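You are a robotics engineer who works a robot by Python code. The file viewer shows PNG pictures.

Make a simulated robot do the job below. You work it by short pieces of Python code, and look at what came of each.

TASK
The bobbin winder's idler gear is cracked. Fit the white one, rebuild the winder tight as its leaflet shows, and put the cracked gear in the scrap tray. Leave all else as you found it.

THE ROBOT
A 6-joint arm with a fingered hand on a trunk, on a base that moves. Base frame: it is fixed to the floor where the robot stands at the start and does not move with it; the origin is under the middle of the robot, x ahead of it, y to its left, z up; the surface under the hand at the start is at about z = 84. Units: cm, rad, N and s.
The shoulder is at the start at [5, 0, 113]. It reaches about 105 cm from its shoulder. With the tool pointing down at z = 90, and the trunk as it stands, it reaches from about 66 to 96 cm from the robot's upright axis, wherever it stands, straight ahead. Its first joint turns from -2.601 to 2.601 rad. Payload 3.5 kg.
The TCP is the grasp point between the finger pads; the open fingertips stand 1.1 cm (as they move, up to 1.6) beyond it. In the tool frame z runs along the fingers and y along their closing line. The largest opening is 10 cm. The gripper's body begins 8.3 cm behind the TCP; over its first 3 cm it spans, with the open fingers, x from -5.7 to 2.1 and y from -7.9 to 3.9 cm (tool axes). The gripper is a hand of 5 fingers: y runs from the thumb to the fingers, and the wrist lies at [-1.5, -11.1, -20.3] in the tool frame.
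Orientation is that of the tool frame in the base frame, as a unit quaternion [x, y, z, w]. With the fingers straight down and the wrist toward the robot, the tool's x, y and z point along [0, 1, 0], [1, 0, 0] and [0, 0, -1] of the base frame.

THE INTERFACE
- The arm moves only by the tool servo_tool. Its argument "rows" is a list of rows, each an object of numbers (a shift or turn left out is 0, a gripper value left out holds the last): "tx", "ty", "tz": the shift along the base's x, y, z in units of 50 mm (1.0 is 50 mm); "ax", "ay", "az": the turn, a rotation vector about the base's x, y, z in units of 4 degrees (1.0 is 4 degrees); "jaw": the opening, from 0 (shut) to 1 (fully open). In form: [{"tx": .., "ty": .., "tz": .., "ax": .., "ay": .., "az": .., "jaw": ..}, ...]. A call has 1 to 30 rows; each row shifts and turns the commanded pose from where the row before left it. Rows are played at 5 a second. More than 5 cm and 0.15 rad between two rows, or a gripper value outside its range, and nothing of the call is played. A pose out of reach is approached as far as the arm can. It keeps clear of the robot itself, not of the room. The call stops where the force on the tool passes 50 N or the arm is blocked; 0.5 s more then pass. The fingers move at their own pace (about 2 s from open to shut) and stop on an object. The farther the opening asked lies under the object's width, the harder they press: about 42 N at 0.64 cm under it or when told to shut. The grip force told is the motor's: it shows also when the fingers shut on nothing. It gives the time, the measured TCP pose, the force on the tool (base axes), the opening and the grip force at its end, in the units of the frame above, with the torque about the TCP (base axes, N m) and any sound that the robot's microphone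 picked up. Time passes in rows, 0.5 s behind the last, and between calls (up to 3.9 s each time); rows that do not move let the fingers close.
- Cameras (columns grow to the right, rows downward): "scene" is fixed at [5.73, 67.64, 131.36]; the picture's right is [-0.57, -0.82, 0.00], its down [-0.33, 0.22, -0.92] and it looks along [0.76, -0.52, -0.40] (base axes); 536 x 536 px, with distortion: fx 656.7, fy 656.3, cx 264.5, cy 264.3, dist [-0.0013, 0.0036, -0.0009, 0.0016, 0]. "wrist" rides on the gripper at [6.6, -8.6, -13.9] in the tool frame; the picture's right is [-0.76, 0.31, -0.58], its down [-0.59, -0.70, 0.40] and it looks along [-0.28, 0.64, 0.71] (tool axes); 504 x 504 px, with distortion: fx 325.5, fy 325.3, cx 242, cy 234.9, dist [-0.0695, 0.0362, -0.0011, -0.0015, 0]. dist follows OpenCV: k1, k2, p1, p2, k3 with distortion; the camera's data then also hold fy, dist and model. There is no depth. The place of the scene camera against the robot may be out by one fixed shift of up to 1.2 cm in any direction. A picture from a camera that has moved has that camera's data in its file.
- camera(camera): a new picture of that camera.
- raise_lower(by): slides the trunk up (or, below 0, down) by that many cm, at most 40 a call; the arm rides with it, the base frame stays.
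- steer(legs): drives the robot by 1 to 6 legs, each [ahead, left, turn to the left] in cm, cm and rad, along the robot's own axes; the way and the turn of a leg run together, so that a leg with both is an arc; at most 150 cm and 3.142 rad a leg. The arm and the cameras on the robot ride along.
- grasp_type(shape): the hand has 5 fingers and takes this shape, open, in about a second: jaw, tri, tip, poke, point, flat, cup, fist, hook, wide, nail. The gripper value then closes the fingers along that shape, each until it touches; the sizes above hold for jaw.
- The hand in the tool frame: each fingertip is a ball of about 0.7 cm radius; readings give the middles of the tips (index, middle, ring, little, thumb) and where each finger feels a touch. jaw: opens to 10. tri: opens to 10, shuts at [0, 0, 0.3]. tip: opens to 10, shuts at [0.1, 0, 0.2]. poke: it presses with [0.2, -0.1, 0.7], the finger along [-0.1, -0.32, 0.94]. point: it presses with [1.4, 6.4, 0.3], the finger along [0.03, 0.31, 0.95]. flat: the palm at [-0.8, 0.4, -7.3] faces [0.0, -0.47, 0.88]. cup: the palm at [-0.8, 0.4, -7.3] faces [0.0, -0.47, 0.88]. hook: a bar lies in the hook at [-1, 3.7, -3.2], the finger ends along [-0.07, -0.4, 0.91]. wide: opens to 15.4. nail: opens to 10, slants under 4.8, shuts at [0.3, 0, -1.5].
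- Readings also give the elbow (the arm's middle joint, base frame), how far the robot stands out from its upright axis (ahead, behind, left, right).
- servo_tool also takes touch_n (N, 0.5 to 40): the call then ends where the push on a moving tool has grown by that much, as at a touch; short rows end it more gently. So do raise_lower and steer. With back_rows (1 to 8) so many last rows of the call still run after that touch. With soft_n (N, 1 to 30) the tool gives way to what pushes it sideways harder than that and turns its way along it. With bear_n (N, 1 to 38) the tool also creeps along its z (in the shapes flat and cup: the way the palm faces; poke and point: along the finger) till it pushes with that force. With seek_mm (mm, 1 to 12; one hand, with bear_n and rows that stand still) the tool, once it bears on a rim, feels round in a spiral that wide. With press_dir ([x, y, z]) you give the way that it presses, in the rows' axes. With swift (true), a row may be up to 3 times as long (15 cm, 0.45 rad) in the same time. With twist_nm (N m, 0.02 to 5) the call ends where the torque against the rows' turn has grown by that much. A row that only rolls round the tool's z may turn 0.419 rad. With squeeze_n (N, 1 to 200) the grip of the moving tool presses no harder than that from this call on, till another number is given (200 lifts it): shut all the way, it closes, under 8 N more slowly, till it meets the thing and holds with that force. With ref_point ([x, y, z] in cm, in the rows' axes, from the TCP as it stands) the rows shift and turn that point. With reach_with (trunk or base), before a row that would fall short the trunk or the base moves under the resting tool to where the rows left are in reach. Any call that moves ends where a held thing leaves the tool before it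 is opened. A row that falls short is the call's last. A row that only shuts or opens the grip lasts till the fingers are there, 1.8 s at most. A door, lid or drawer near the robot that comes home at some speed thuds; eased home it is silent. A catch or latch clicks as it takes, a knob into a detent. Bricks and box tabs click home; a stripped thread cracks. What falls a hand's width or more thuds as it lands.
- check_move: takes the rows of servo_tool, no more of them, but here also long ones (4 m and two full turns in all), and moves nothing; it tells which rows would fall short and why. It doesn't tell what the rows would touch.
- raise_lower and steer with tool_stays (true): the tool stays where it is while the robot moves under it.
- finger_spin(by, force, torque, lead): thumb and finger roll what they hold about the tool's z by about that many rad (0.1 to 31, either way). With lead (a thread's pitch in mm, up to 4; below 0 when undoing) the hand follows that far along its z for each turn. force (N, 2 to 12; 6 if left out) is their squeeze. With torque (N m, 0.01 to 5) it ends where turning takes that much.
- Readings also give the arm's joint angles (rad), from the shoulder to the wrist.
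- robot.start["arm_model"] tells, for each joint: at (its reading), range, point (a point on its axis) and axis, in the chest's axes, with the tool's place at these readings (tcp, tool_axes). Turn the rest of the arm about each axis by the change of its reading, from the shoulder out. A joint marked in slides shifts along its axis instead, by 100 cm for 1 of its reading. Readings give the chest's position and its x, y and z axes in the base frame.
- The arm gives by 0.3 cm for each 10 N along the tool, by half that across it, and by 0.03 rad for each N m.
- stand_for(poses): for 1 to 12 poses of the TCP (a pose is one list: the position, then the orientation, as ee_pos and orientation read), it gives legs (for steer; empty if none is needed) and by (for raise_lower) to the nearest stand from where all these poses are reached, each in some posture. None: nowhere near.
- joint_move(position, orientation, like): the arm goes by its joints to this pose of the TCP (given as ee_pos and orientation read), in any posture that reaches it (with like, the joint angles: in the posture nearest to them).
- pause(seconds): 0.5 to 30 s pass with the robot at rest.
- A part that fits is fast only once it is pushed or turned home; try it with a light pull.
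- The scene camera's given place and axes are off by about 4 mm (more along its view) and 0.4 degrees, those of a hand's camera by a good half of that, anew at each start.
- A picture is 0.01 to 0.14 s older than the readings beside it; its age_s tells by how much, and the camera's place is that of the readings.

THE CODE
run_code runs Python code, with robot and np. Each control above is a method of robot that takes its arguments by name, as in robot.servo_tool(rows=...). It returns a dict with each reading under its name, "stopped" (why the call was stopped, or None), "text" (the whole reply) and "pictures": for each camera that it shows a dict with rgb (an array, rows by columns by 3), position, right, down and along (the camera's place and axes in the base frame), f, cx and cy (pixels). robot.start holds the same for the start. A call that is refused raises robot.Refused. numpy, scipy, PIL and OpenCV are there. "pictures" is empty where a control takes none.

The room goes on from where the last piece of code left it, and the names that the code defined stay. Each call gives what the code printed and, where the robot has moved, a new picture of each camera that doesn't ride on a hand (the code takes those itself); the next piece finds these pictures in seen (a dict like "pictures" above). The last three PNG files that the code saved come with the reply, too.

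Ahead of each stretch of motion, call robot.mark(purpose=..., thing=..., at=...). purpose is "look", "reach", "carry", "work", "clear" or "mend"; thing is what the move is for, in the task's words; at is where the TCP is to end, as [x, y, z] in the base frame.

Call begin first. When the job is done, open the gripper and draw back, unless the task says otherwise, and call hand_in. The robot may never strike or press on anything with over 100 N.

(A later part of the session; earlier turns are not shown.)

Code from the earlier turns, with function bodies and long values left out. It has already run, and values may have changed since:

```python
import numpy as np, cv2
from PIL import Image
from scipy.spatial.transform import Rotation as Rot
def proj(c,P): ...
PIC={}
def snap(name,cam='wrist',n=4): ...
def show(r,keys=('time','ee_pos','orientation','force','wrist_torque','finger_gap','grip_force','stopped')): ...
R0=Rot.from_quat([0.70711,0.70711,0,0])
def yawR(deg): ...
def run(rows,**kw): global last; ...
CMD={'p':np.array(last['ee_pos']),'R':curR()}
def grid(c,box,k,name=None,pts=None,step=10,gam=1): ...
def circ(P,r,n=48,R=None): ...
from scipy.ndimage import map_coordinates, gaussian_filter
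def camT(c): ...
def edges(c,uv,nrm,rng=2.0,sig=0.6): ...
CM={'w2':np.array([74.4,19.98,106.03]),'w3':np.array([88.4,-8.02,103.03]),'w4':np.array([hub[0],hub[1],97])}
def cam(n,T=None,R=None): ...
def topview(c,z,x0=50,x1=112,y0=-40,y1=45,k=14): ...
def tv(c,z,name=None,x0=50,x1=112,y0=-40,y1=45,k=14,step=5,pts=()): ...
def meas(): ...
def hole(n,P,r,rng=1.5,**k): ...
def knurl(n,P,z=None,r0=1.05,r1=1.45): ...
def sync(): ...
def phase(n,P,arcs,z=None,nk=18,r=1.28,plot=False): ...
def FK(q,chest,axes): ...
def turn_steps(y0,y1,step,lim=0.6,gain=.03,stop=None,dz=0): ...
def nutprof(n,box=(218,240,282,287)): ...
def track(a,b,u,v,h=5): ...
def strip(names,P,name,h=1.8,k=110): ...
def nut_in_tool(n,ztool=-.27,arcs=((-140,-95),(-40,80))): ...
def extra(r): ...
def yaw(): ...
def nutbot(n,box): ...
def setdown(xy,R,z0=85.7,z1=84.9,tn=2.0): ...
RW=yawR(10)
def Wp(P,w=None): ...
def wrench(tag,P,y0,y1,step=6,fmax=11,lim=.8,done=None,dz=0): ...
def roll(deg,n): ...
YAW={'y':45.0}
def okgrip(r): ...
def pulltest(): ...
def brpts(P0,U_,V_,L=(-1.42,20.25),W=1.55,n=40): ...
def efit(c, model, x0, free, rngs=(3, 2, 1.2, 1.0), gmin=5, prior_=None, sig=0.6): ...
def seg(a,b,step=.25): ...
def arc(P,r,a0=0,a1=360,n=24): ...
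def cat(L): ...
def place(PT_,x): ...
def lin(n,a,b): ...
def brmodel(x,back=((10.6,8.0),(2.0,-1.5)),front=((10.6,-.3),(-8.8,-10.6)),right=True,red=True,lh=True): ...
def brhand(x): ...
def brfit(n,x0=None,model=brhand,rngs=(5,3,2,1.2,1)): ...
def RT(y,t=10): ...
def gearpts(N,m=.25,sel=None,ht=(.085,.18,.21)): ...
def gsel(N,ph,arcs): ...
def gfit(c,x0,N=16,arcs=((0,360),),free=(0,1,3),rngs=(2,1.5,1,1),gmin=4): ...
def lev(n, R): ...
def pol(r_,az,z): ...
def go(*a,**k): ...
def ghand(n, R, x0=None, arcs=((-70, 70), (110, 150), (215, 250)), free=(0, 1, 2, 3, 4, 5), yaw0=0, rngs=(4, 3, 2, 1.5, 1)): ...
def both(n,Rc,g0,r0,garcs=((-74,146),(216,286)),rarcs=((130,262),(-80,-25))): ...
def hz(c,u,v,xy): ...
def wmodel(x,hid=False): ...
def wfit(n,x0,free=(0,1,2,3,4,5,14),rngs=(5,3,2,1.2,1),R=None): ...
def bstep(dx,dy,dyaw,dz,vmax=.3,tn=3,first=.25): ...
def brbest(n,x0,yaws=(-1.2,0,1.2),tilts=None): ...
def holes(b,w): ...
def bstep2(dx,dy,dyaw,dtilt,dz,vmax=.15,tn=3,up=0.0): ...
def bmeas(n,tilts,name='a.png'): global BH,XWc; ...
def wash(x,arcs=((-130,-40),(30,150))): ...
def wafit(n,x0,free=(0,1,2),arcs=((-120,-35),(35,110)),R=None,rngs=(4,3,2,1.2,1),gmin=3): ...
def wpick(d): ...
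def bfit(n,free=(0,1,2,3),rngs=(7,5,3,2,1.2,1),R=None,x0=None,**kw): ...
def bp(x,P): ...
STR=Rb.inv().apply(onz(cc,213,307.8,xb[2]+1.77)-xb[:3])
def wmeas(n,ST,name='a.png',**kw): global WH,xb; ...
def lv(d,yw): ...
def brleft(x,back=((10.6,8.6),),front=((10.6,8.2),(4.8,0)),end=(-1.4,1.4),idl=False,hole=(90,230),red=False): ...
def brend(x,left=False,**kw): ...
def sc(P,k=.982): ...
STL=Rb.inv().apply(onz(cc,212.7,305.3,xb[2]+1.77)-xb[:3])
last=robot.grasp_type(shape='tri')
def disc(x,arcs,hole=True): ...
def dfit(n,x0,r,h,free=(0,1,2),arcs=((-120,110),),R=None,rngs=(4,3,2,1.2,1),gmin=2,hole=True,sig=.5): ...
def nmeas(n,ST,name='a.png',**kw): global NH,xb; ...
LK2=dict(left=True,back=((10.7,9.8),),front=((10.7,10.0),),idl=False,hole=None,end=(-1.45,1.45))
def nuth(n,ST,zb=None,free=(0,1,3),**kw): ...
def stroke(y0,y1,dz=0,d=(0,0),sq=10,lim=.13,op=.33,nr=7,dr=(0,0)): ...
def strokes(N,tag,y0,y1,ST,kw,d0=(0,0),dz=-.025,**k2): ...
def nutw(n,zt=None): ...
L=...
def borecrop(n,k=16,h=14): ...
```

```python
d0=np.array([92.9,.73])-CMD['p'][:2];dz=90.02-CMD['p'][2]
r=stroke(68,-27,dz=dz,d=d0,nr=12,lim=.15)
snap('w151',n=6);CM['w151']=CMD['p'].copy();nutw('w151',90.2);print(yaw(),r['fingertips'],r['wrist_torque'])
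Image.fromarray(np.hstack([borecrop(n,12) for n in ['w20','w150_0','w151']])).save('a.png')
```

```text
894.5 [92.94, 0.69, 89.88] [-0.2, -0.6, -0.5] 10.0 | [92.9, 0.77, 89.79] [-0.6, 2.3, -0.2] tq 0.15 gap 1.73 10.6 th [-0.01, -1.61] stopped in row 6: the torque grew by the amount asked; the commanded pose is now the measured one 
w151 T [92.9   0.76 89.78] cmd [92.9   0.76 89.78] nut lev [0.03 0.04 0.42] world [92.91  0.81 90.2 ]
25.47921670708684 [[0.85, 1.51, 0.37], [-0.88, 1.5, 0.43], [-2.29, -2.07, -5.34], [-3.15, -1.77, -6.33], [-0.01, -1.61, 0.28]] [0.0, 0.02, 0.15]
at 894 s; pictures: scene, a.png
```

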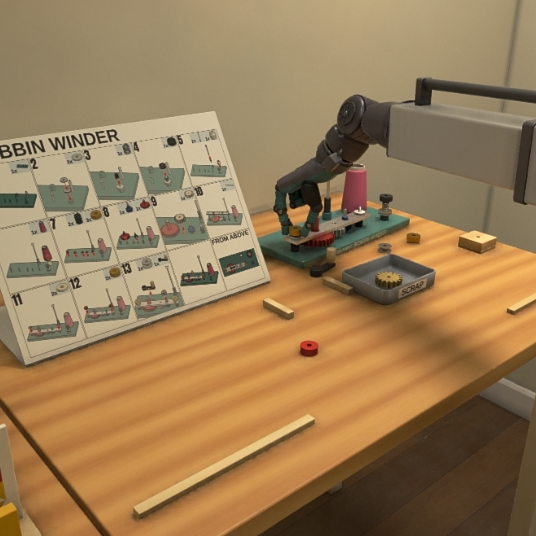

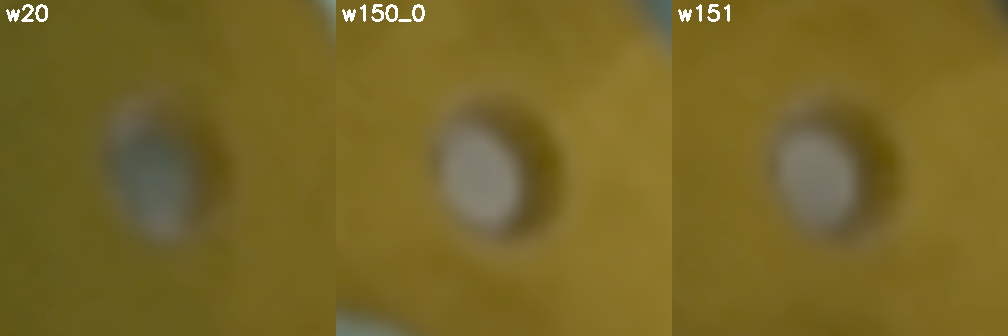

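```python
PNL=np.array([92.91,.8,90.2])
r=run([{'jaw':0.0},{},{}],squeeze_n=200);show(r);print(r['fingertips'],r.get('touch'))
snap('w152',n=4)
CMD['R']=yawR(25.4)
names,tq=wrench('w153',PNL,25.4,-28.6,step=6,done=lambda tq:tq[-1]>=.36)
def knurl(n,P=PNL):
    cc=cam(n,np.zeros(3),R0);T=(camT(PIC[n])+PIC[n]['tcp'])/2;R=Rot.from_quat(PIC[n]['q']);yw=np.degrees((R*R0.inv()).as_rotvec()[2])
    q=(R*R0.inv()).inv().apply(P-T);y=np.r_[q,0,0,0,1.29,.31]
    x,E2,e2,m2=efit(cc,lambda x:disc(x,((-130,-60),(50,120))),y,[0,1],rngs=(5,4,3,2,1.2,1),gmin=2,sig=.5)
    m=360;uv=proj(cc,circ(x[:3],1.29,m));nr=proj(cc,circ(x[:3],1.39,m))-uv;s_=np.linalg.norm(nr,axis=1);nr/=s_[:,None]
    d,g=edges(cc,uv,nr,2.,sig=.4);d=d/s_*.1;t=np.arange(m);ok=(((t+135)%360)<=70)|(((t-55)%360)<=70);ok&=g>2;tr=np.radians(t[ok])
    A=np.c_[np.ones(ok.sum()),np.cos(tr),np.sin(tr),np.cos(18*tr),np.sin(18*tr)];c_=np.linalg.lstsq(A,d[ok],rcond=None)[0]
    ph=np.degrees(np.arctan2(c_[4],c_[3]))/18;return round(yw,1),round(ph,1),round((ph+yw)%20,1),round(np.hypot(c_[3],c_[4]),3)
for n in ['w149_5','w150_0','w151','w152']+names: print(n,knurl(n))
Image.fromarray(np.hstack([borecrop(n,12) for n in ['w20','w151',names[-1]]])).save('a.png')
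grid(cam(names[-1]),(170,240,300,360),7,'b.png',gam=.8)
```

```text
{'time': 895.4, 'ee_pos': [92.86, 0.72, 89.8], 'orientation': [0.533, 0.846, -0.001, -0.003], 'force': [-1.8, 0.2, -0.2], 'wrist_torque': [0.05, -0.03, 0.21], 'finger_gap': 1.05, 'grip_force': 41.7, 'stopped': None}
[[0.99, 1.35, 0.43], [-0.91, 1.35, 0.43], [-2.31, -1.95, -5.34], [-3.18, -1.69, -6.24], [0.02, -1.5, 0.22]] [[0.71, 1.25, 0.4], [-0.72, 1.12, 0.39], None, None, [0.06, -1.03, 0.24]]
touch: [[0.66, 1.15, 0.3], [-0.73, 1.0, 0.4], -, -, [0.12, -0.99, 0.18]]
19 [92.82  0.74 89.84] tq 0.2 F [-1.06  0.58  0.79] nut [0.03 0.1 ] lag -0.01 g 42.3 [[0.99, 1.35], [-0.91, 1.35], [0.02, -1.5]] None 
touch: [[0.66, 1.17, 0.31], [-0.7, 1.2, 0.41], -, -, [0.0, -0.97, 0.28]]
13 [92.81  0.76 89.83] tq 0.19 F [-1.22 -0.09  0.69] nut [0.02 0.11] lag -0.00 g 41.6 [[0.99, 1.35], [-0.91, 1.35], [0.02, -1.5]] None 
touch: [[0.61, 1.2, 0.26], [-0.69, 1.18, 0.41], -, -, [0.01, -1.0, 0.25]]
7 [92.79  0.73 89.92] tq 0.23 F [-0.61 -0.69  0.  ] nut [0.05 0.12] lag -0.14 g 42.3 [[0.99, 1.35], [-0.91, 1.35], [-0.09, -1.53]] None 
touch: [[0.62, 1.22, 0.39], [-0.75, 1.06, 0.38], -, -, [-0.14, -1.11, 0.29]]
1 [92.76  0.81 89.92] tq 0.22 F [-0.34 -2.11  0.81] nut [-0.02  0.15] lag -0.07 g 41.7 [[0.99, 1.35], [-0.91, 1.35], [-0.09, -1.53]] None 
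touch: [[0.7, 1.03, 0.34], [-0.66, 1.07, 0.35], -, -, [-0.07, -1.06, 0.18]]
-5 [92.77  0.74 89.9 ] tq 0.28 F [ 1.61 -1.23 -0.8 ] nut [0.07 0.13] lag -0.22 g 41.5 [[0.95, 1.29], [-0.91, 1.35], [-0.15, -1.44]] None 
touch: [[0.68, 1.2, 0.35], [-0.67, 1.15, 0.44], -, -, [-0.01, -1.01, 0.18]]
-11 [92.77  0.75 89.88] tq 0.25 F [1.62 0.01 0.61] nut [0.07 0.13] lag -0.17 g 42.8 [[0.89, 1.36], [-0.91, 1.35], [-0.1, -1.52]] None 
touch: [[0.71, 1.18, 0.38], [-0.74, 1.1, 0.38], -, -, [0.01, -1.1, 0.23]]
-17 [92.8   0.72 89.87] tq 0.27 F [ 3.35 -0.68 -0.28] nut [0.11 0.09] lag -0.21 g 42.0 [[0.89, 1.36], [-0.91, 1.35], [-0.1, -1.52]] None 
touch: [[0.7, 1.15, 0.3], [-0.65, 1.13, 0.31], -, -, [0.18, -1.11, 0.23]]
-23 [92.81  0.7  89.84] tq 0.32 F [ 1.36 -1.42 -0.19] nut [0.13 0.05] lag -0.17 g 42.0 [[0.89, 1.36], [-0.91, 1.35], [-0.04, -1.53]] None 
touch: [[0.72, 1.24, 0.26], [-0.68, 1.14, 0.41], -, -, [0.04, -1.12, 0.22]]
-29 [92.75  0.77 89.85] tq 0.35 F [ 1.97 -1.4  -0.09] nut [0.11 0.13] lag -0.15 g 41.6 [[0.89, 1.36], [-0.91, 1.35], [-0.04, -1.53]] None 
w149_5 (np.float64(-26.9), np.float64(9.5), np.float64(2.6), np.float64(0.019))
w150_0 (np.float64(3.0), np.float64(3.5), np.float64(6.5), np.float64(0.018))
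w151 (np.float64(25.5), np.float64(8.2), np.float64(13.7), np.float64(0.022))
w152 (np.float64(25.6), np.float64(7.5), np.float64(13.1), np.float64(0.026))
w153_1 (np.float64(19.5), np.float64(8.2), np.float64(7.8), np.float64(0.023))
w153_2 (np.float64(13.6), np.float64(8.6), np.float64(2.3), np.float64(0.022))
w153_3 (np.float64(7.7), np.float64(8.9), np.float64(16.6), np.float64(0.026))
w153_4 (np.float64(1.7), np.float64(-9.8), np.float64(11.9), np.float64(0.028))
w153_5 (np.float64(-4.5), np.float64(-9.2), np.float64(6.4), np.float64(0.019))
w153_6 (np.float64(-10.1), np.float64(-9.5), np.float64(0.4), np.float64(0.027))
w153_7 (np.float64(-16.6), np.float64(-8.9), np.float64(14.5), np.float64(0.025))
w153_8 (np.float64(-22.3), np.float64(9.7), np.float64(7.4), np.float64(0.022))
w153_9 (np.float64(-28.2), np.float64(-9.8), np.float64(2.0), np.float64(0.024))
at 900 s; pictures: scene, a.png, b.png
```

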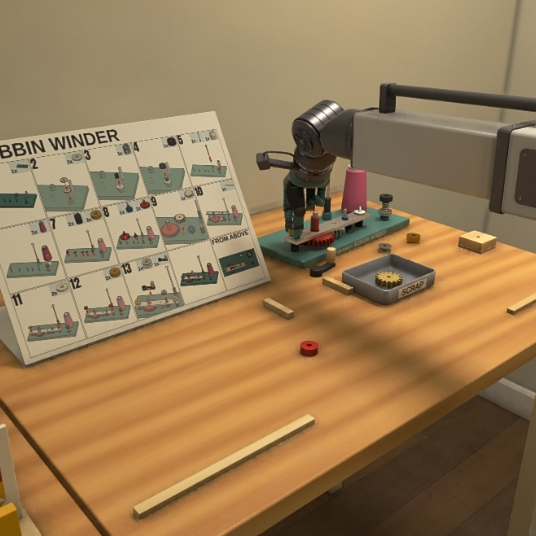

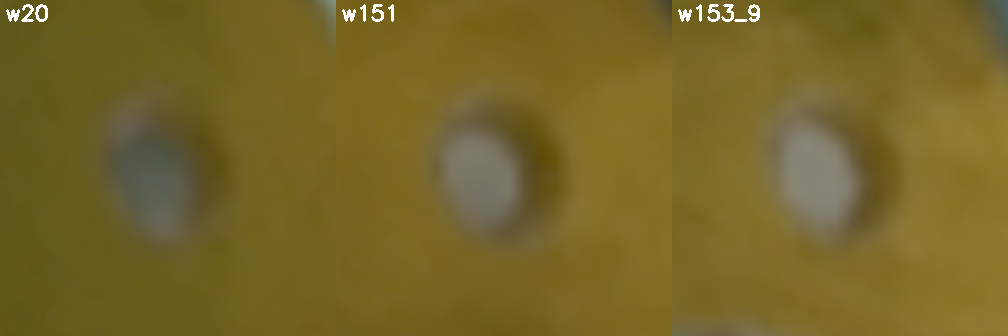

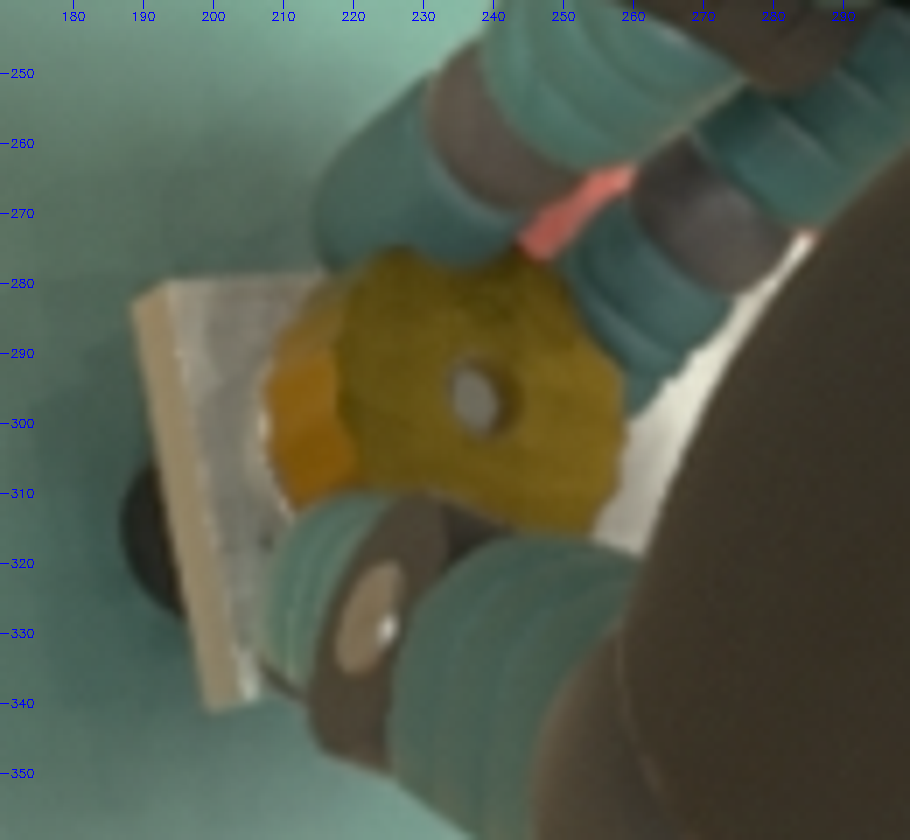

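```python
def boreoff(n):
    cc=cam(n,np.zeros(3),R0);best=None
    for dx in(-.4,0,.4):
      for dy in(-.4,0,.4):
        y=np.r_[dx,dy,90.2-PIC[n]['tcp'][2],0,0,0,1.29,.31]
        xn,E2,e2,m2=efit(cc,lambda x:disc(x,((-130,-60),(50,120))),y,[0,1],rngs=(5,4,3,2,1.2,1),gmin=2,sig=.5)
        if best is None or m2>best[0]: best=(m2,xn)
    P=best[1][:3];uv=proj(cc,P)[0];up_=proj(cc,P+[0,0,1])[0]-uv;k=np.linalg.norm(up_);up_/=k;nr=np.array([-up_[1],up_[0]])
    im=cc['rgb'].astype(float);s_=np.arange(-10,10.01,.1);out=[]
    for ch in (0,2):
        out.append(np.mean([map_coordinates(im[...,ch],[uv[1]+up_[1]*s_+nr[1]*o,uv[0]+up_[0]*s_+nr[0]*o],order=3) for o in (-1,-.5,0,.5,1)],0))
    Rr,B=out;gB=np.gradient(B);i=100+np.argmin(gB[100:145]);j=40+np.argmax(gB[40:80]);gR=np.gradient(Rr);l=135+np.argmax(gR[135:175])
    return round(s_[i],2),round(s_[j],2),round(s_[l],2),round(k,1)
Ls=['w40','w41','w41_1','w41_3','w58','w59','w149_1','w149_5','w150_0','w151','w153_5','w153_9']
for n in Ls: print(n,boreoff(n))
Image.fromarray(np.vstack([np.hstack([borecrop(n,12) for n in ['w40','w41','w41_3']]),np.hstack([borecrop(n,12) for n in ['w59','w149_5','w153_9']])])).save('a.png')
```

```text
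w40 (np.float64(0.9), np.float64(-4.6), np.float64(4.4), np.float64(12.7))
w41 (np.float64(1.0), np.float64(-5.1), np.float64(4.5), np.float64(12.7))
w41_1 (np.float64(1.0), np.float64(-4.7), np.float64(4.6), np.float64(12.8))
w41_3 (np.float64(0.9), np.float64(-4.7), np.float64(4.5), np.float64(12.8))
w58 (np.float64(1.2), np.float64(-4.6), np.float64(4.6), np.float64(12.6))
w59 (np.float64(1.1), np.float64(-4.9), np.float64(4.4), np.float64(12.7))
w149_1 (np.float64(-0.0), np.float64(-4.0), np.float64(4.8), np.float64(12.3))
w149_5 (np.float64(0.7), np.float64(-5.2), np.float64(4.6), np.float64(12.4))
w150_0 (np.float64(0.8), np.float64(-5.0), np.float64(4.8), np.float64(12.3))
w151 (np.float64(0.9), np.float64(-4.9), np.float64(4.9), np.float64(12.8))
w153_5 (np.float64(1.0), np.float64(-4.9), np.float64(4.9), np.float64(12.7))
w153_9 (np.float64(0.8), np.float64(-5.0), np.float64(4.9), np.float64(12.6))
at 900 s; pictures: a.png
```

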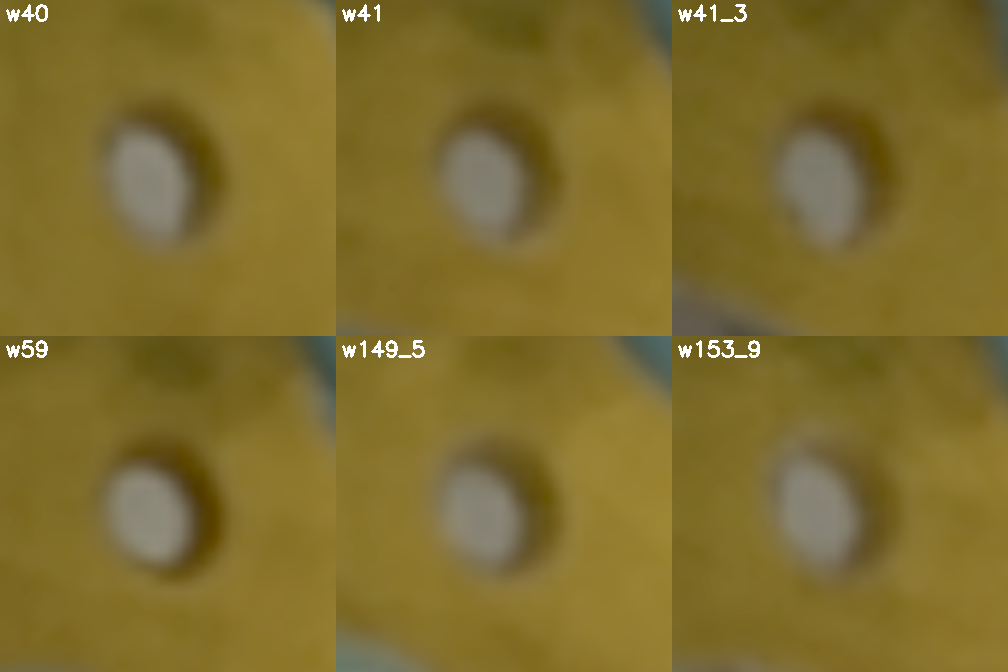

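```python
r=go([(CMD['p'],yawR(-22))],ease=False,wmax=.07);print(r['fingertips'])
YAW['y']=-22
rows=[{'jaw':.33},{}]+roll(50,4)+[{},{'jaw':0.0},{}]
d=np.array([92.92,.8,89.9])-CMD['p']
for q in rows[2:6]: q.update(tx=d[0]/20,ty=d[1]/20,tz=d[2]/20)
r=run(rows,squeeze_n=200);show(r);print(r['fingertips'],r.get('touch'))
CMD['p']=CMD['p']+d;CMD['R']=yawR(28);YAW['y']=28
snap('w154',n=4);print(knurl('w154'))
if okgrip(r):
    names,tq=wrench('w155',PNL,28,-26,step=6,done=lambda tq:tq[-1]>=.43 or (len(tq)>1 and (tq[-1]+tq[-2])/2>=.41))
    for n in names: print(n,knurl(n))
    grid(cam(names[-1]),(170,240,300,360),7,'b.png',gam=.8)
```

```text
{'time': 901.2, 'ee_pos': [92.74, 0.78, 89.87], 'orientation': [0.828, 0.561, -0.001, -0.002], 'force': [0.0, -0.2, 0.4], 'wrist_torque': [0.02, -0.04, 0.27], 'finger_gap': 0.95, 'grip_force': 42.4, 'stopped': None}
touch: [[0.72, 1.2, 0.35], [-0.66, 0.98, 0.39], -, -, [0.36, -1.06, 0.18]]
[[0.92, 1.4, 0.4], [-1.0, 1.33, 0.4], [-2.3, -1.93, -5.47], [-3.18, -1.69, -6.24], [0.23, -1.51, 0.15]]
{'time': 905.3, 'ee_pos': [92.82, 1.05, 89.92], 'orientation': [0.515, 0.857, 0.0, -0.001], 'force': [-0.8, 2.1, -1.0], 'wrist_torque': [-0.03, -0.05, 0.04], 'finger_gap': 0.95, 'grip_force': 41.9, 'stopped': None}
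[[0.87, 1.23, 0.33], [-0.86, 1.56, 0.4], [-2.27, -1.88, -4.9], [-3.23, -1.81, -5.85], [0.07, -1.6, 0.18]] [[0.73, 0.93, 0.28], [-0.85, 1.21, 0.37], None, None, [-0.06, -1.15, 0.19]]
(np.float64(28.0), np.float64(-6.8), np.float64(1.2), np.float64(0.031))
touch: [[0.87, 0.88, 0.26], [-0.67, 1.2, 0.4], -, -, [0.04, -1.18, 0.21]]
22 [92.78  0.87 90.  ] tq 0.05 F [ 0.89 -0.07 -0.9 ] nut [-0.11  0.1 ] lag 0.05 g 41.5 [[0.99, 1.2], [-1.04, 1.35], [-0.06, -1.43]] None 
touch: [[1.19, 0.6, 0.18], [-0.37, 1.2, 0.33], -, -, [0.05, -1.03, 0.25]]
16 [92.89  0.76 90.  ] tq -0.08 F [-2.93 -0.29  0.28] nut [0.04 0.03] lag -0.04 g 37.7 [[1.48, 0.76], [-0.61, 1.51], [0.0, -1.5]] None 
touch: [[0.69, 0.83, 0.3], [-0.77, 1.25, 0.42], -, -, [-0.41, -1.11, 0.17]]
10 [92.75  1.04 90.  ] tq 0.17 F [ 6.15 -0.33  0.14] nut [-0.27  0.12] lag -0.29 g 41.9 [[0.94, 0.98], [-0.97, 1.65], [-0.56, -1.53]] None 
touch: [[0.54, 0.83, 0.27], [-0.87, 1.28, 0.43], -, -, [-0.35, -1.1, 0.14]]
4 [92.8   1.19 90.  ] tq 0.38 F [ 6.91 -2.47  0.33] nut [-0.4   0.08] lag -0.07 g 42.3 [[0.94, 0.98], [-0.97, 1.65], [-0.47, -1.47]] None 
touch: [[0.74, 0.8, 0.25], [-0.79, 1.16, 0.43], -, -, [-0.32, -1.17, 0.2]]
-2 [92.88  1.06 89.93] tq 0.34 F [10.32 -3.83 -0.36] nut [-0.25  0.04] lag -0.17 g 42.0 [[0.95, 1.0], [-0.91, 1.48], [-0.42, -1.46]] None 
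touch: [[0.69, 0.89, 0.26], [-0.79, 1.15, 0.33], -, -, [0.07, -1.08, 0.22]]
-8 [92.87  0.98 89.99] tq 0.38 F [ 9.72 -1.24 -0.2 ] nut [-0.17  0.06] lag 0.08 g 42.1 [[0.96, 1.06], [-0.91, 1.48], [-0.09, -1.44]] None 
touch: [[0.69, 0.87, 0.3], [-0.82, 1.09, 0.37], -, -, [0.08, -1.06, 0.2]]
-14 [92.87  0.94 89.98] tq 0.4 F [11.6  -2.66  0.08] nut [-0.13  0.07] lag 0.11 g 42.3 [[0.96, 1.06], [-1.03, 1.37], [-0.02, -1.66]] None 
touch: [[0.62, 0.91, 0.28], [-0.86, 1.06, 0.37], -, -, [0.1, -1.16, 0.23]]
-20 [92.91  0.86 90.03] tq 0.43 F [11.23 -4.22  0.51] nut [-0.05  0.02] lag 0.03 g 42.0 [[0.96, 1.06], [-1.03, 1.37], [-0.02, -1.66]] None 
w155_1 (np.float64(22.0), np.float64(-2.2), np.float64(19.9), np.float64(0.015))
w155_2 (np.float64(15.5), np.float64(3.6), np.float64(19.1), np.float64(0.015))
w155_3 (np.float64(10.1), np.float64(-9.7), np.float64(0.3), np.float64(0.022))
w155_4 (np.float64(4.5), np.float64(-8.5), np.float64(16.0), np.float64(0.014))
w155_5 (np.float64(-1.3), np.float64(9.1), np.float64(7.8), np.float64(0.013))
w155_6 (np.float64(-7.3), np.float64(2.3), np.float64(15.0), np.float64(0.005))
w155_7 (np.float64(-13.4), np.float64(5.5), np.float64(12.1), np.float64(0.012))
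w155_8 (np.float64(-19.1), np.float64(3.3), np.float64(4.2), np.float64(0.01))
at 910 s; pictures: scene, b.png
```

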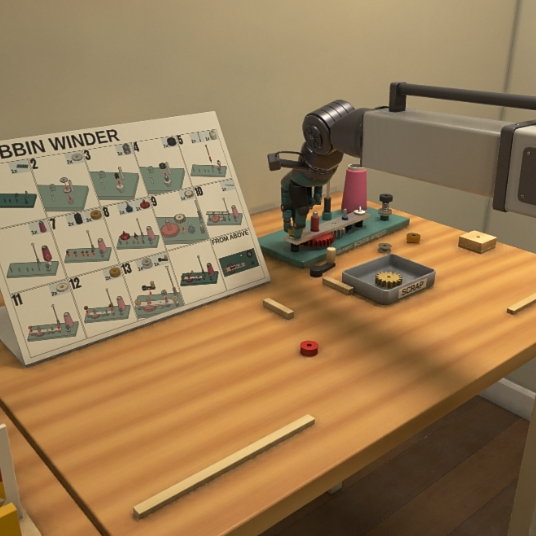

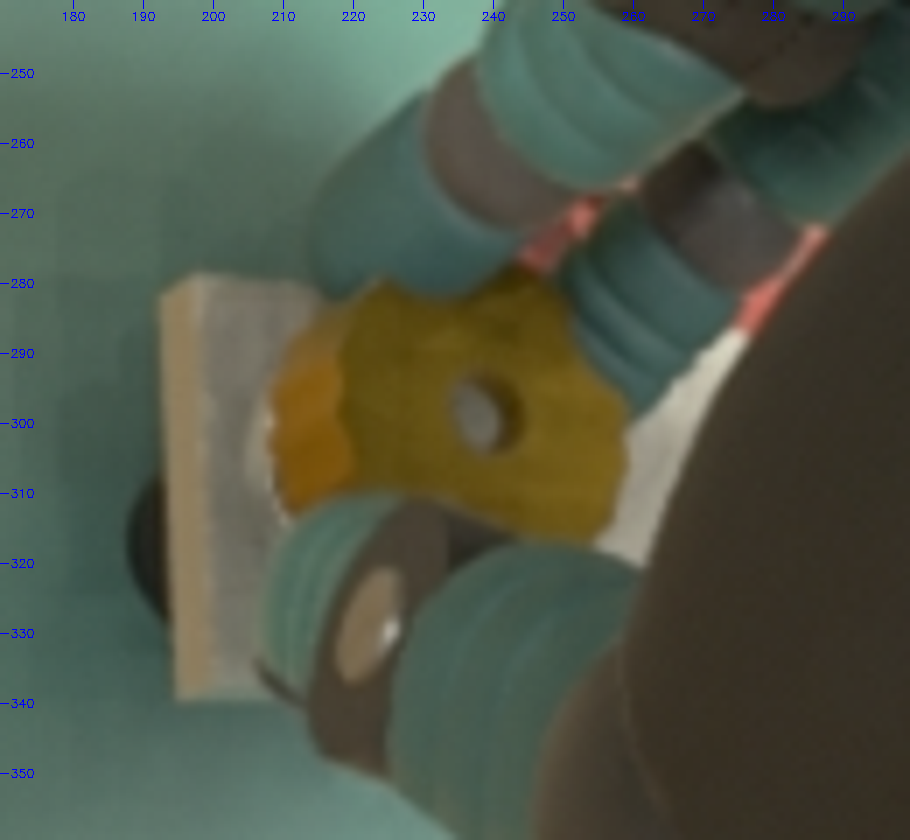

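```python
robot.mark(purpose='clear',thing='left thumb nut',at=[91,-1,93.5])
r=go([(CMD['p'],yawR(-14))],ease=False,wmax=.07,quiet=True)
r=run([{'jaw':.34},{},{}],squeeze_n=10);show(r);print(r['fingertips'],r.get('touch'))
r=go([(CMD['p']+[0,0,2.2],CMD['R']),([91.5,.2,93.4],yawR(-10))],vmax=1.2)
snap('w156',n=8);CM['w156']=CMD['p'].copy();grid(cam('w156'),(120,240,280,380),6,'a.png',gam=.8)
snap('s85','scene',n=8)
for u,v in [(385,200),(405,220),(330,212)]: print((u,v),track('s83','s85',u,v))
robot.mark(purpose='reach',thing='right thumb nut',at=[87.1,-23.85,85.35])
r=go([([87.5,-5,93.6],yawR(-4)),([86.8,-21,91],RW),([87.05,-23.85,87.3],RW)],vmax=3)
snap('w157',n=8);CM['w157']=CMD['p'].copy();c=cam('w157');print(c['T']);cc=cam('w157',np.zeros(3),R0)
x,E=dfit('w157',[0,0,85.5-c['T'][2]],1.29,.31,free=(0,1),arcs=((-140,120),),rngs=(7,5,3,2,1.2,1))
grid(cc,(165,265,265,365),8,'b.png',pts=[(E,)],gam=.7)
```

```text
touch: [[0.69, 0.99, 0.33], [-0.66, 0.94, 0.31], -, -, [0.29, -1.21, 0.22]]
{'time': 914.4, 'ee_pos': [92.78, 0.73, 89.93], 'orientation': [0.787, 0.616, 0.0, -0.001], 'force': [-0.8, -0.1, -0.1], 'wrist_torque': [0.01, -0.02, 0.03], 'finger_gap': 3.52, 'grip_force': 0.1, 'stopped': None}
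[[0.89, 2.43, 0.36], [-0.89, 2.38, 0.48], [-2.33, -1.63, -4.13], [-3.25, -1.6, -4.92], [0.03, -2.49, 0.24]] None
{'time': 915.8, 'ee_pos': [91.44, 0.13, 93.47], 'orientation': [0.767, 0.642, 0.0, -0.002], 'force': [0.5, 0.4, 0.4], 'wrist_torque': [0.01, 0.01, -0.02], 'finger_gap': 3.52, 'grip_force': 0.1, 'stopped': None}
(385, 200) (array([0.12, 0.  ]), 0.9132474660873413)
(405, 220) (array([0., 0.]), 0.9994959235191345)
(330, 212) (array([0., 0.]), 0.9993010759353638)
{'time': 919.0, 'ee_pos': [87.02, -24.14, 87.47], 'orientation': [0.645, 0.765, 0.0, -0.002], 'force': [-0.2, -0.1, -0.6], 'wrist_torque': [0.0, 0.02, -0.01], 'finger_gap': 3.52, 'grip_force': 0.0, 'stopped': None}
[ 87.04 -23.98  87.38]
w157 disc [0.155, 0.149, -1.884, 0.0, 0.0, 0.0, 1.29, 0.31] 0.21 63
at 919 s; pictures: scene, a.png, b.png
```

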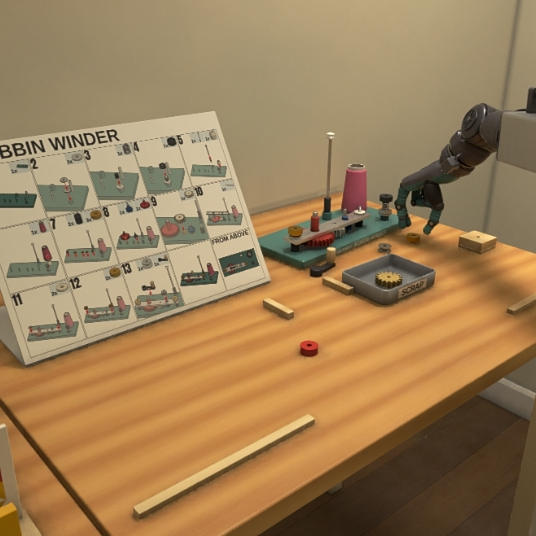

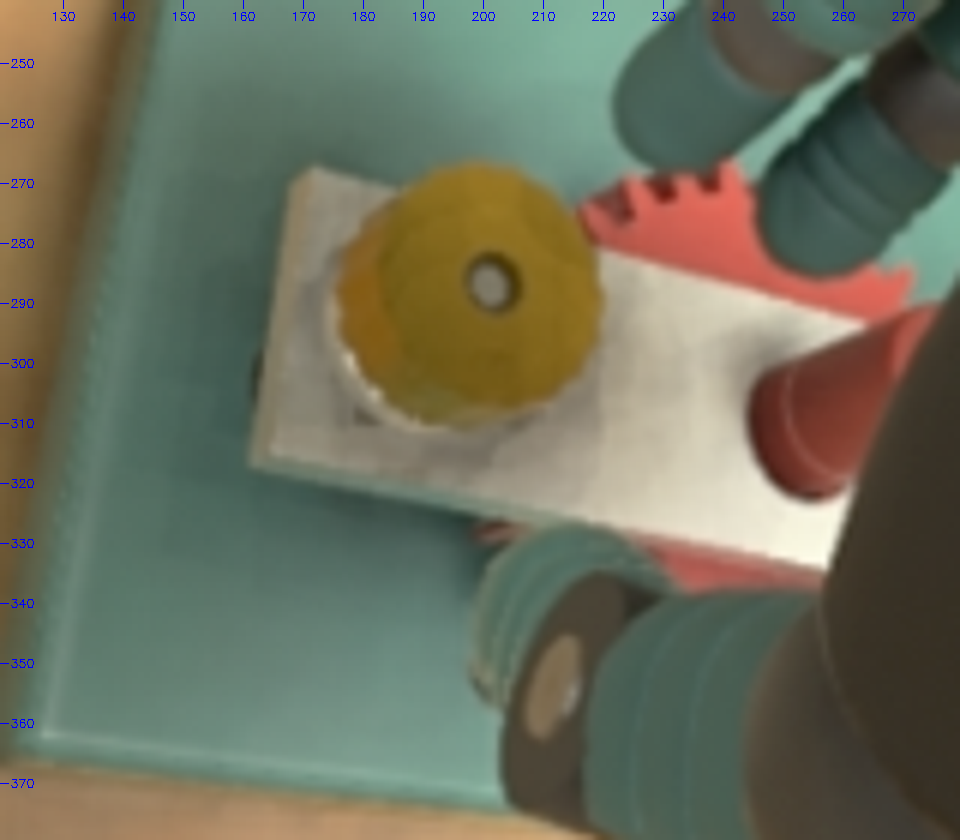

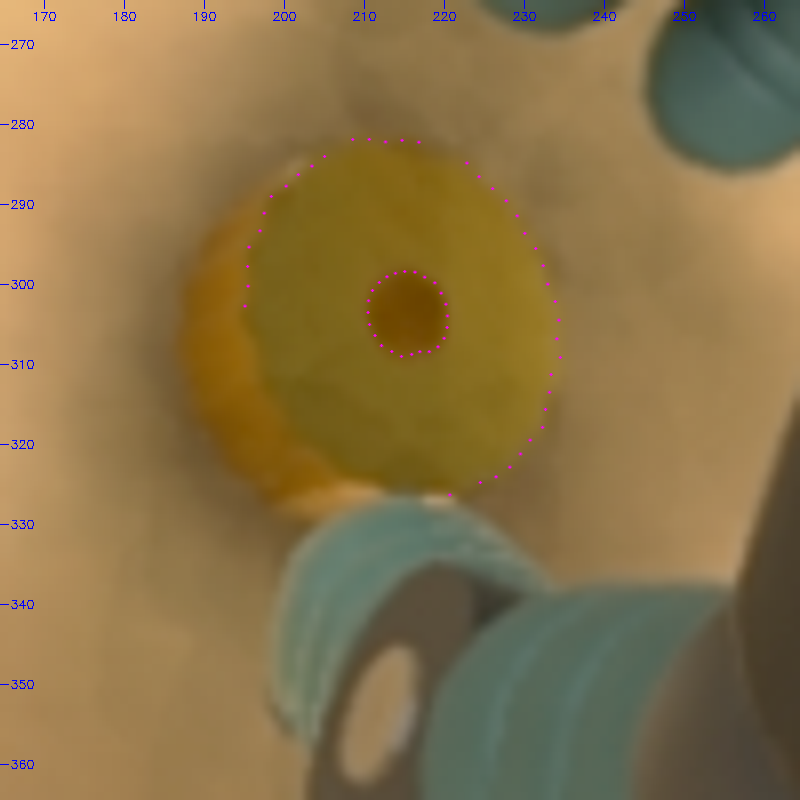

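```python
p=CMD['p']+lv([.08,.13,-1.97],10)
r=go([(p+[0,0,.9],RW),(p,RW)],vmax=.45,touch_n=2.2)
r=run([{'jaw':0.0},{},{}],squeeze_n=10);show(r);print(r['fingertips'],r.get('touch'),r.get('mean force'))
snap('w158',n=8);CM['w158']=CMD['p'].copy();c=cam('w158');print(c['T']);cc=cam('w158',np.zeros(3),R0)
NZ=85.55-c['T'][2]
NH,E=dfit('w158',[.05,0,NZ],1.29,.31,free=(0,1),arcs=((-130,-60),(50,120)),rngs=(6,4,3,2,1.2,1));a=grid(cc,(195,255,275,335),7,pts=[(E,)],gam=.7)
_=dfit('w158',NH[:3],1.29,.31,free=(0,1,2),arcs=((-130,-60),(50,120)),hole=False)
if okgrip(r) and r['touch'][1] is not None:
    robot.mark(purpose='carry',thing='right thumb nut',at=[96.2,-17.85,90.5])
    YW=48;RR=yawR(YW);P=np.array([96.1,-17.8,92.1])
    r=go([(CMD['p']+[0,0,3],RW),([89.5,-21,92.5],yawR(28)),([94.5,-18.2,93.3],yawR(44)),(P+[0,0,.8],RR),(P,RR)],vmax=2.0)
    snap('w159',n=8);CM['w159']=CMD['p'].copy();c=cam('w159');print(c['T'],r['fingertips'])
    NH2,E2=dfit('w159',NH[:3],1.29,.31,free=(0,1),arcs=((-130,-60),(50,120)))
    grid(c,(60,120,330,400),4,'b.png',pts=[(E2,)],gam=.8)
Image.fromarray(a).save('a.png')
```

```text
{'time': 920.5, 'ee_pos': [86.97, -23.76, 85.51], 'orientation': [0.645, 0.765, -0.001, -0.002], 'force': [-0.3, 0.3, 0.1], 'wrist_torque': [0.01, 0.01, -0.02], 'finger_gap': 3.52, 'grip_force': 0.0, 'stopped': None}
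{'time': 922.4, 'ee_pos': [86.98, -23.77, 85.54], 'orientation': [0.645, 0.765, 0.0, -0.002], 'force': [0.8, -0.4, 0.0], 'wrist_torque': [0.05, -0.04, -0.02], 'finger_gap': 1.68, 'grip_force': 10.2, 'stopped': None}
[[0.9, 1.41, 0.4], [-0.9, 1.48, 0.35], [-2.34, -1.85, -5.04], [-3.18, -1.7, -6.02], [-0.01, -1.81, 0.33]] [[0.66, 0.96, 0.39], [-0.54, 1.08, 0.39], None, None, [-0.12, -1.27, 0.28]] [0.11, 0.06, -0.02]
[ 87.05 -23.76  85.46]
w158 disc [-0.106, -0.046, 0.092, 0.0, 0.0, 0.0, 1.29, 0.31] 0.29 43
w158 disc [-0.137, -0.022, 0.147, 0.0, 0.0, 0.0, 1.29, 0.31] 0.3 20
{'time': 924.9, 'ee_pos': [95.94, -17.71, 92.36], 'orientation': [0.362, 0.932, -0.001, -0.002], 'force': [-0.3, 0.2, 0.2], 'wrist_torque': [0.0, 0.01, -0.02], 'finger_gap': 1.68, 'grip_force': 10.0, 'stopped': None}
touch: [[0.71, 0.95, 0.28], [-0.72, 1.14, 0.38], -, -, [-0.1, -1.32, 0.3]]
[ 96.01 -17.75  92.24] [[0.9, 1.41, 0.4], [-0.9, 1.48, 0.35], [-2.35, -1.9, -5.39], [-3.23, -1.74, -6.3], [-0.01, -1.81, 0.33]]
w159 disc [-0.122, -0.039, 0.092, 0.0, 0.0, 0.0, 1.29, 0.31] 0.3 44
at 925 s; pictures: scene, b.png, a.png
```

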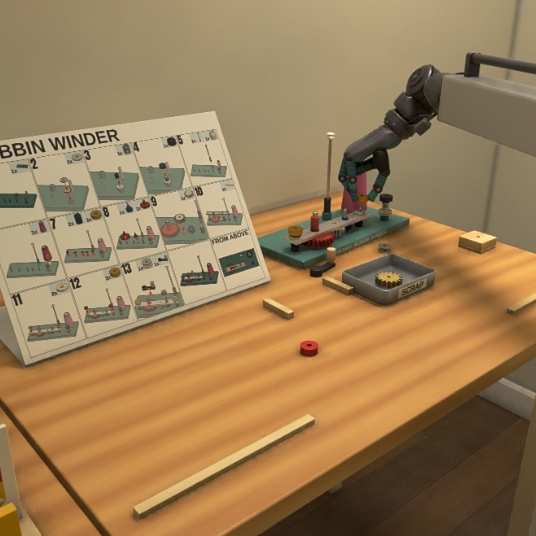

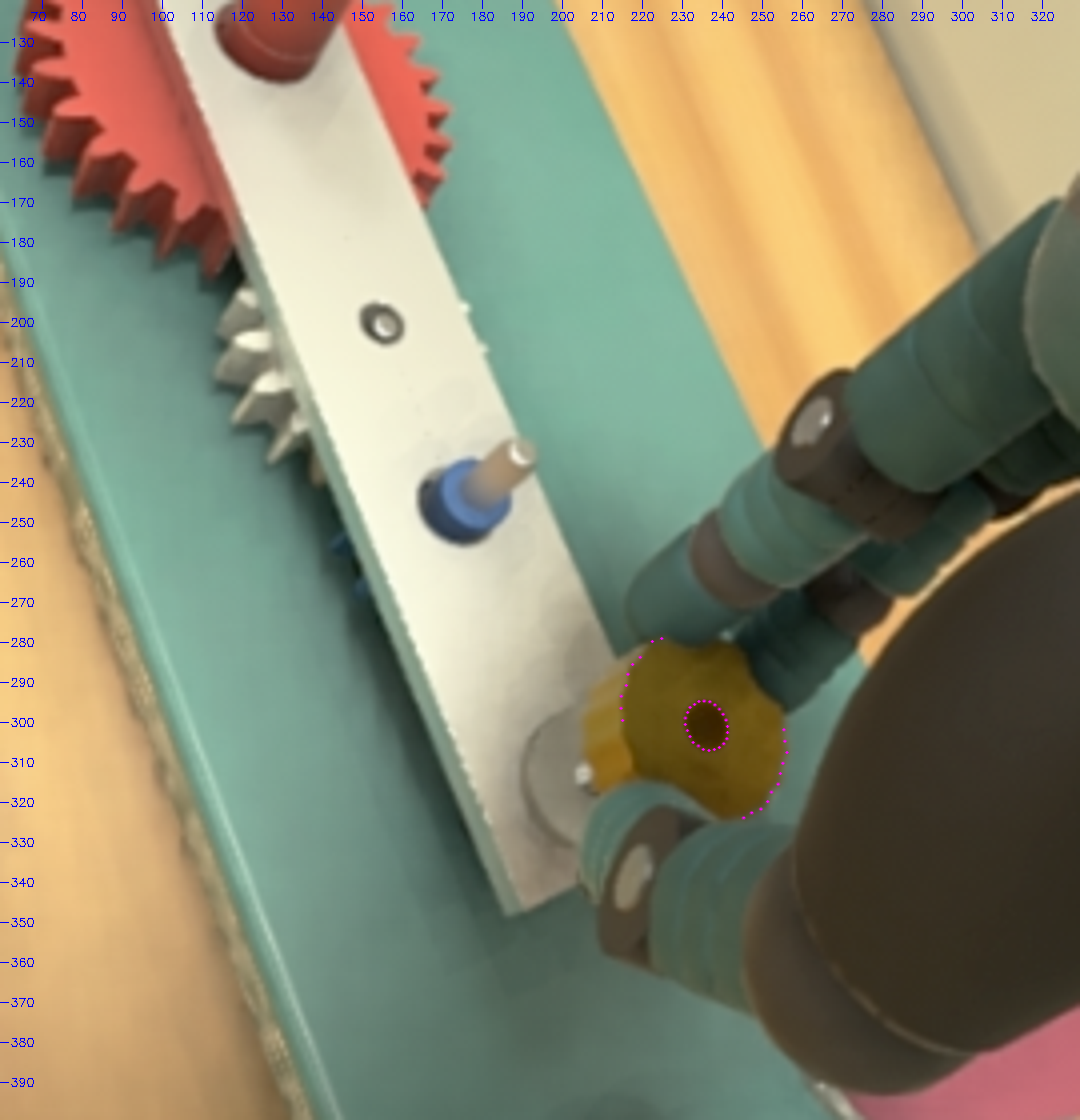

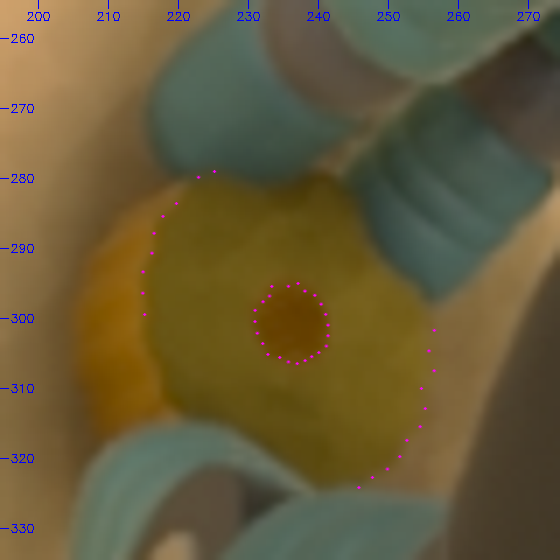

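```python
RK=dict(back=(-2,7.2),front=(-2,10.6),end=(-1.4,-.7))
print([(k,PIC[k]['tcp'].tolist(),round(float(np.degrees((Rot.from_quat(PIC[k]['q'])*R0.inv()).as_rotvec()[2])))) for k in PIC if k.startswith('w6') and len(k)>2])
def wstud(cc,xb,a0=95,a1=215):
    y=np.r_[bp(xb,[STR[0],STR[1],.33]),0,0,0,1.12,.33]
    xw,E2,e,m=efit(cc,lambda x:place(arc([0,0,0],x[6],a0,a1,24),x),y,[0,1],rngs=(2.5,2,1.2,1),gmin=2,sig=.5)
    return Rot.from_euler('z',xb[3],degrees=True).inv().apply(xw[:3]-xb[:3]),E2
xb,E,cc=bfit('w159',**RK);sw,E2=wstud(cc,xb);print('washer centre in bridge frame',sw,STR)
grid(cc,(170,270,250,360),10,'a.png',pts=[(E,),(E2,(0,0,255)),(proj(cc,circ(bp(xb,[STR[0],STR[1],.33]),.31,16)),(255,0,0))],gam=.8)
print('stud',sc(bp(xb,STR)))
for n in ['w61','w62','w63','w64','w65','w66']:
    yw=np.degrees((Rot.from_quat(PIC[n]['q'])*R0.inv()).as_rotvec()[2])
    if yw<30: continue
    xb2,E,c2=bfit(n,back=(-2,6.5),front=(-2,10),end=None);st=sc(bp(xb2,[0.03,-9.5,0]))
    x,E2=dfit(n,[st[0],st[1],st[2]+2.0 if n!='w66' else .3],1.29,.31,free=(0,1,2),arcs=((-130,-60),(50,120)),hole=False,rngs=(5,4,3,2,1.2,1));print('  nut-stud',x[:3]-st)
```

```text
[('w60_1', [96.0, -18.02, 89.91], 28), ('w60_2', [95.89, -17.21, 89.85], 35), ('w61', [96.28, -17.69, 90.24], -35), ('w62', [96.03, -17.68, 89.96], -35), ('w63', [96.0, -17.42, 90.11], 45), ('w64', [96.1, -17.74, 90.4], 50), ('w65', [96.17, -17.73, 90.67], 50), ('w66', [96.18, -17.57, 92.26], 50), ('w67', [87.11, -23.95, 85.27], 10), ('w68', [87.14, -23.83, 88.5], 10), ('w69', [96.29, -17.55, 91.68], -20)]
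w159 bridge [5.99, 7.35, -4.01, -37.45, 0.0, 0.0] 0.1 122
washer centre in bridge frame [ 0.12 -9.47  0.33] [ 0.04 -9.48  1.77]
stud [ 0.1  -0.08 -1.95]
w63 bridge [5.42, 7.49, -1.81, -34.65, 0.0, 0.0] 0.1 108
w63 disc [-0.827, 0.287, 1.499, 0.0, 0.0, 0.0, 1.29, 0.31] 0.26 17
  nut-stud [-0.72  0.5   3.03]
w64 bridge [6.13, 7.18, -1.98, -39.56, 0.0, 0.0] 0.09 107
w64 disc [-0.06, -0.021, 0.245, 0.0, 0.0, 0.0, 1.29, 0.31] 0.11 21
  nut-stud [-0.01  0.02  1.94]
w65 bridge [6.09, 7.22, -2.31, -39.71, 0.0, 0.0] 0.09 109
w65 disc [-0.152, 0.16, 0.381, 0.0, 0.0, 0.0, 1.29, 0.31] 0.23 22
  nut-stud [-0.04  0.15  2.41]
w66 bridge [6.02, 7.18, -4.0, -39.46, 0.0, 0.0] 0.1 108
w66 disc [-0.157, 0.259, 0.382, 0.0, 0.0, 0.0, 1.29, 0.31] 0.26 21
  nut-stud [-0.    0.31  4.06]
at 925 s; pictures: a.png
```

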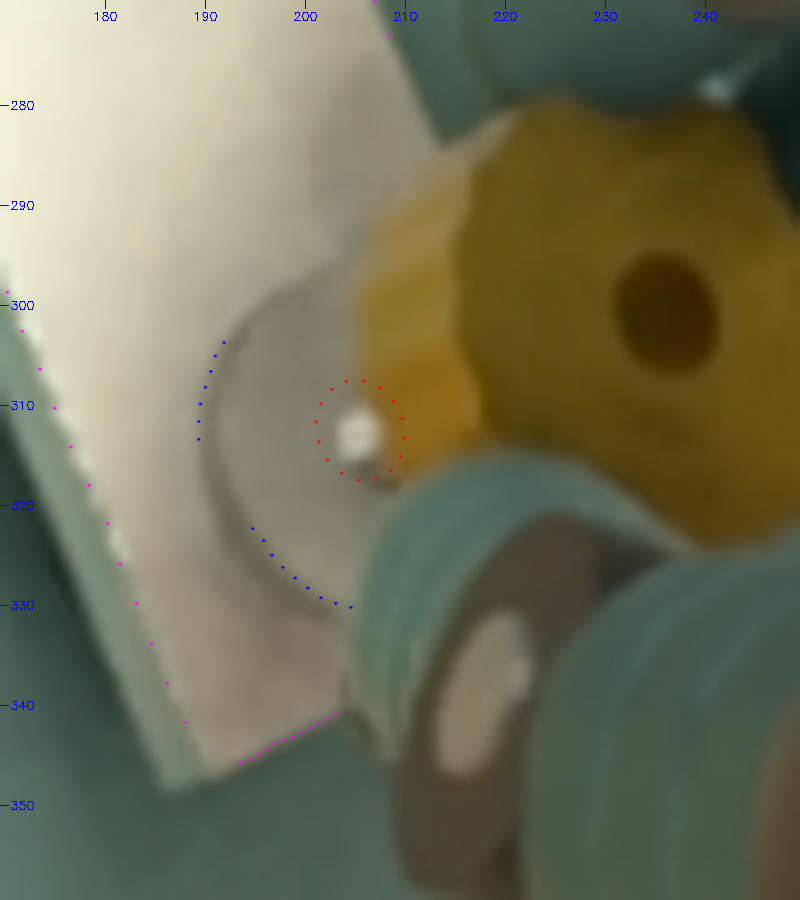

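```python
STR2=np.array([.11,-9.47,1.77]);NZ=.17
r=go([(CMD['p']+lv([.28,-.1,-.5],YW),RR)],vmax=.2,touch_n=2)
d=nmeas('w160',STR2,**RK)
```

```text
{'time': 926.2, 'ee_pos': [96.23, -17.7, 91.79], 'orientation': [0.362, 0.932, -0.001, -0.002], 'force': [-0.7, -0.1, -1.6], 'wrist_torque': [0.02, 0.01, 0.01], 'finger_gap': 1.68, 'grip_force': 10.2, 'stopped': None}
touch: [[0.64, 1.0, 0.3], [-0.68, 1.13, 0.32], -, -, [-0.13, -1.25, 0.31]]
w160 bridge [5.72, 7.58, -3.46, -37.4, 0.0, 0.0] 0.1 122
w160 disc [-0.163, -0.001, 0.17, 0.0, 0.0, 0.0, 1.29, 0.31] 0.31 44
[ 96.31 -17.67  91.7 ] stud top [-0.1   0.11 -1.41] bore bottom [-0.16 -0.   -1.18] d [ 0.07  0.11 -0.23]
at 926 s; pictures: scene, a.png
```

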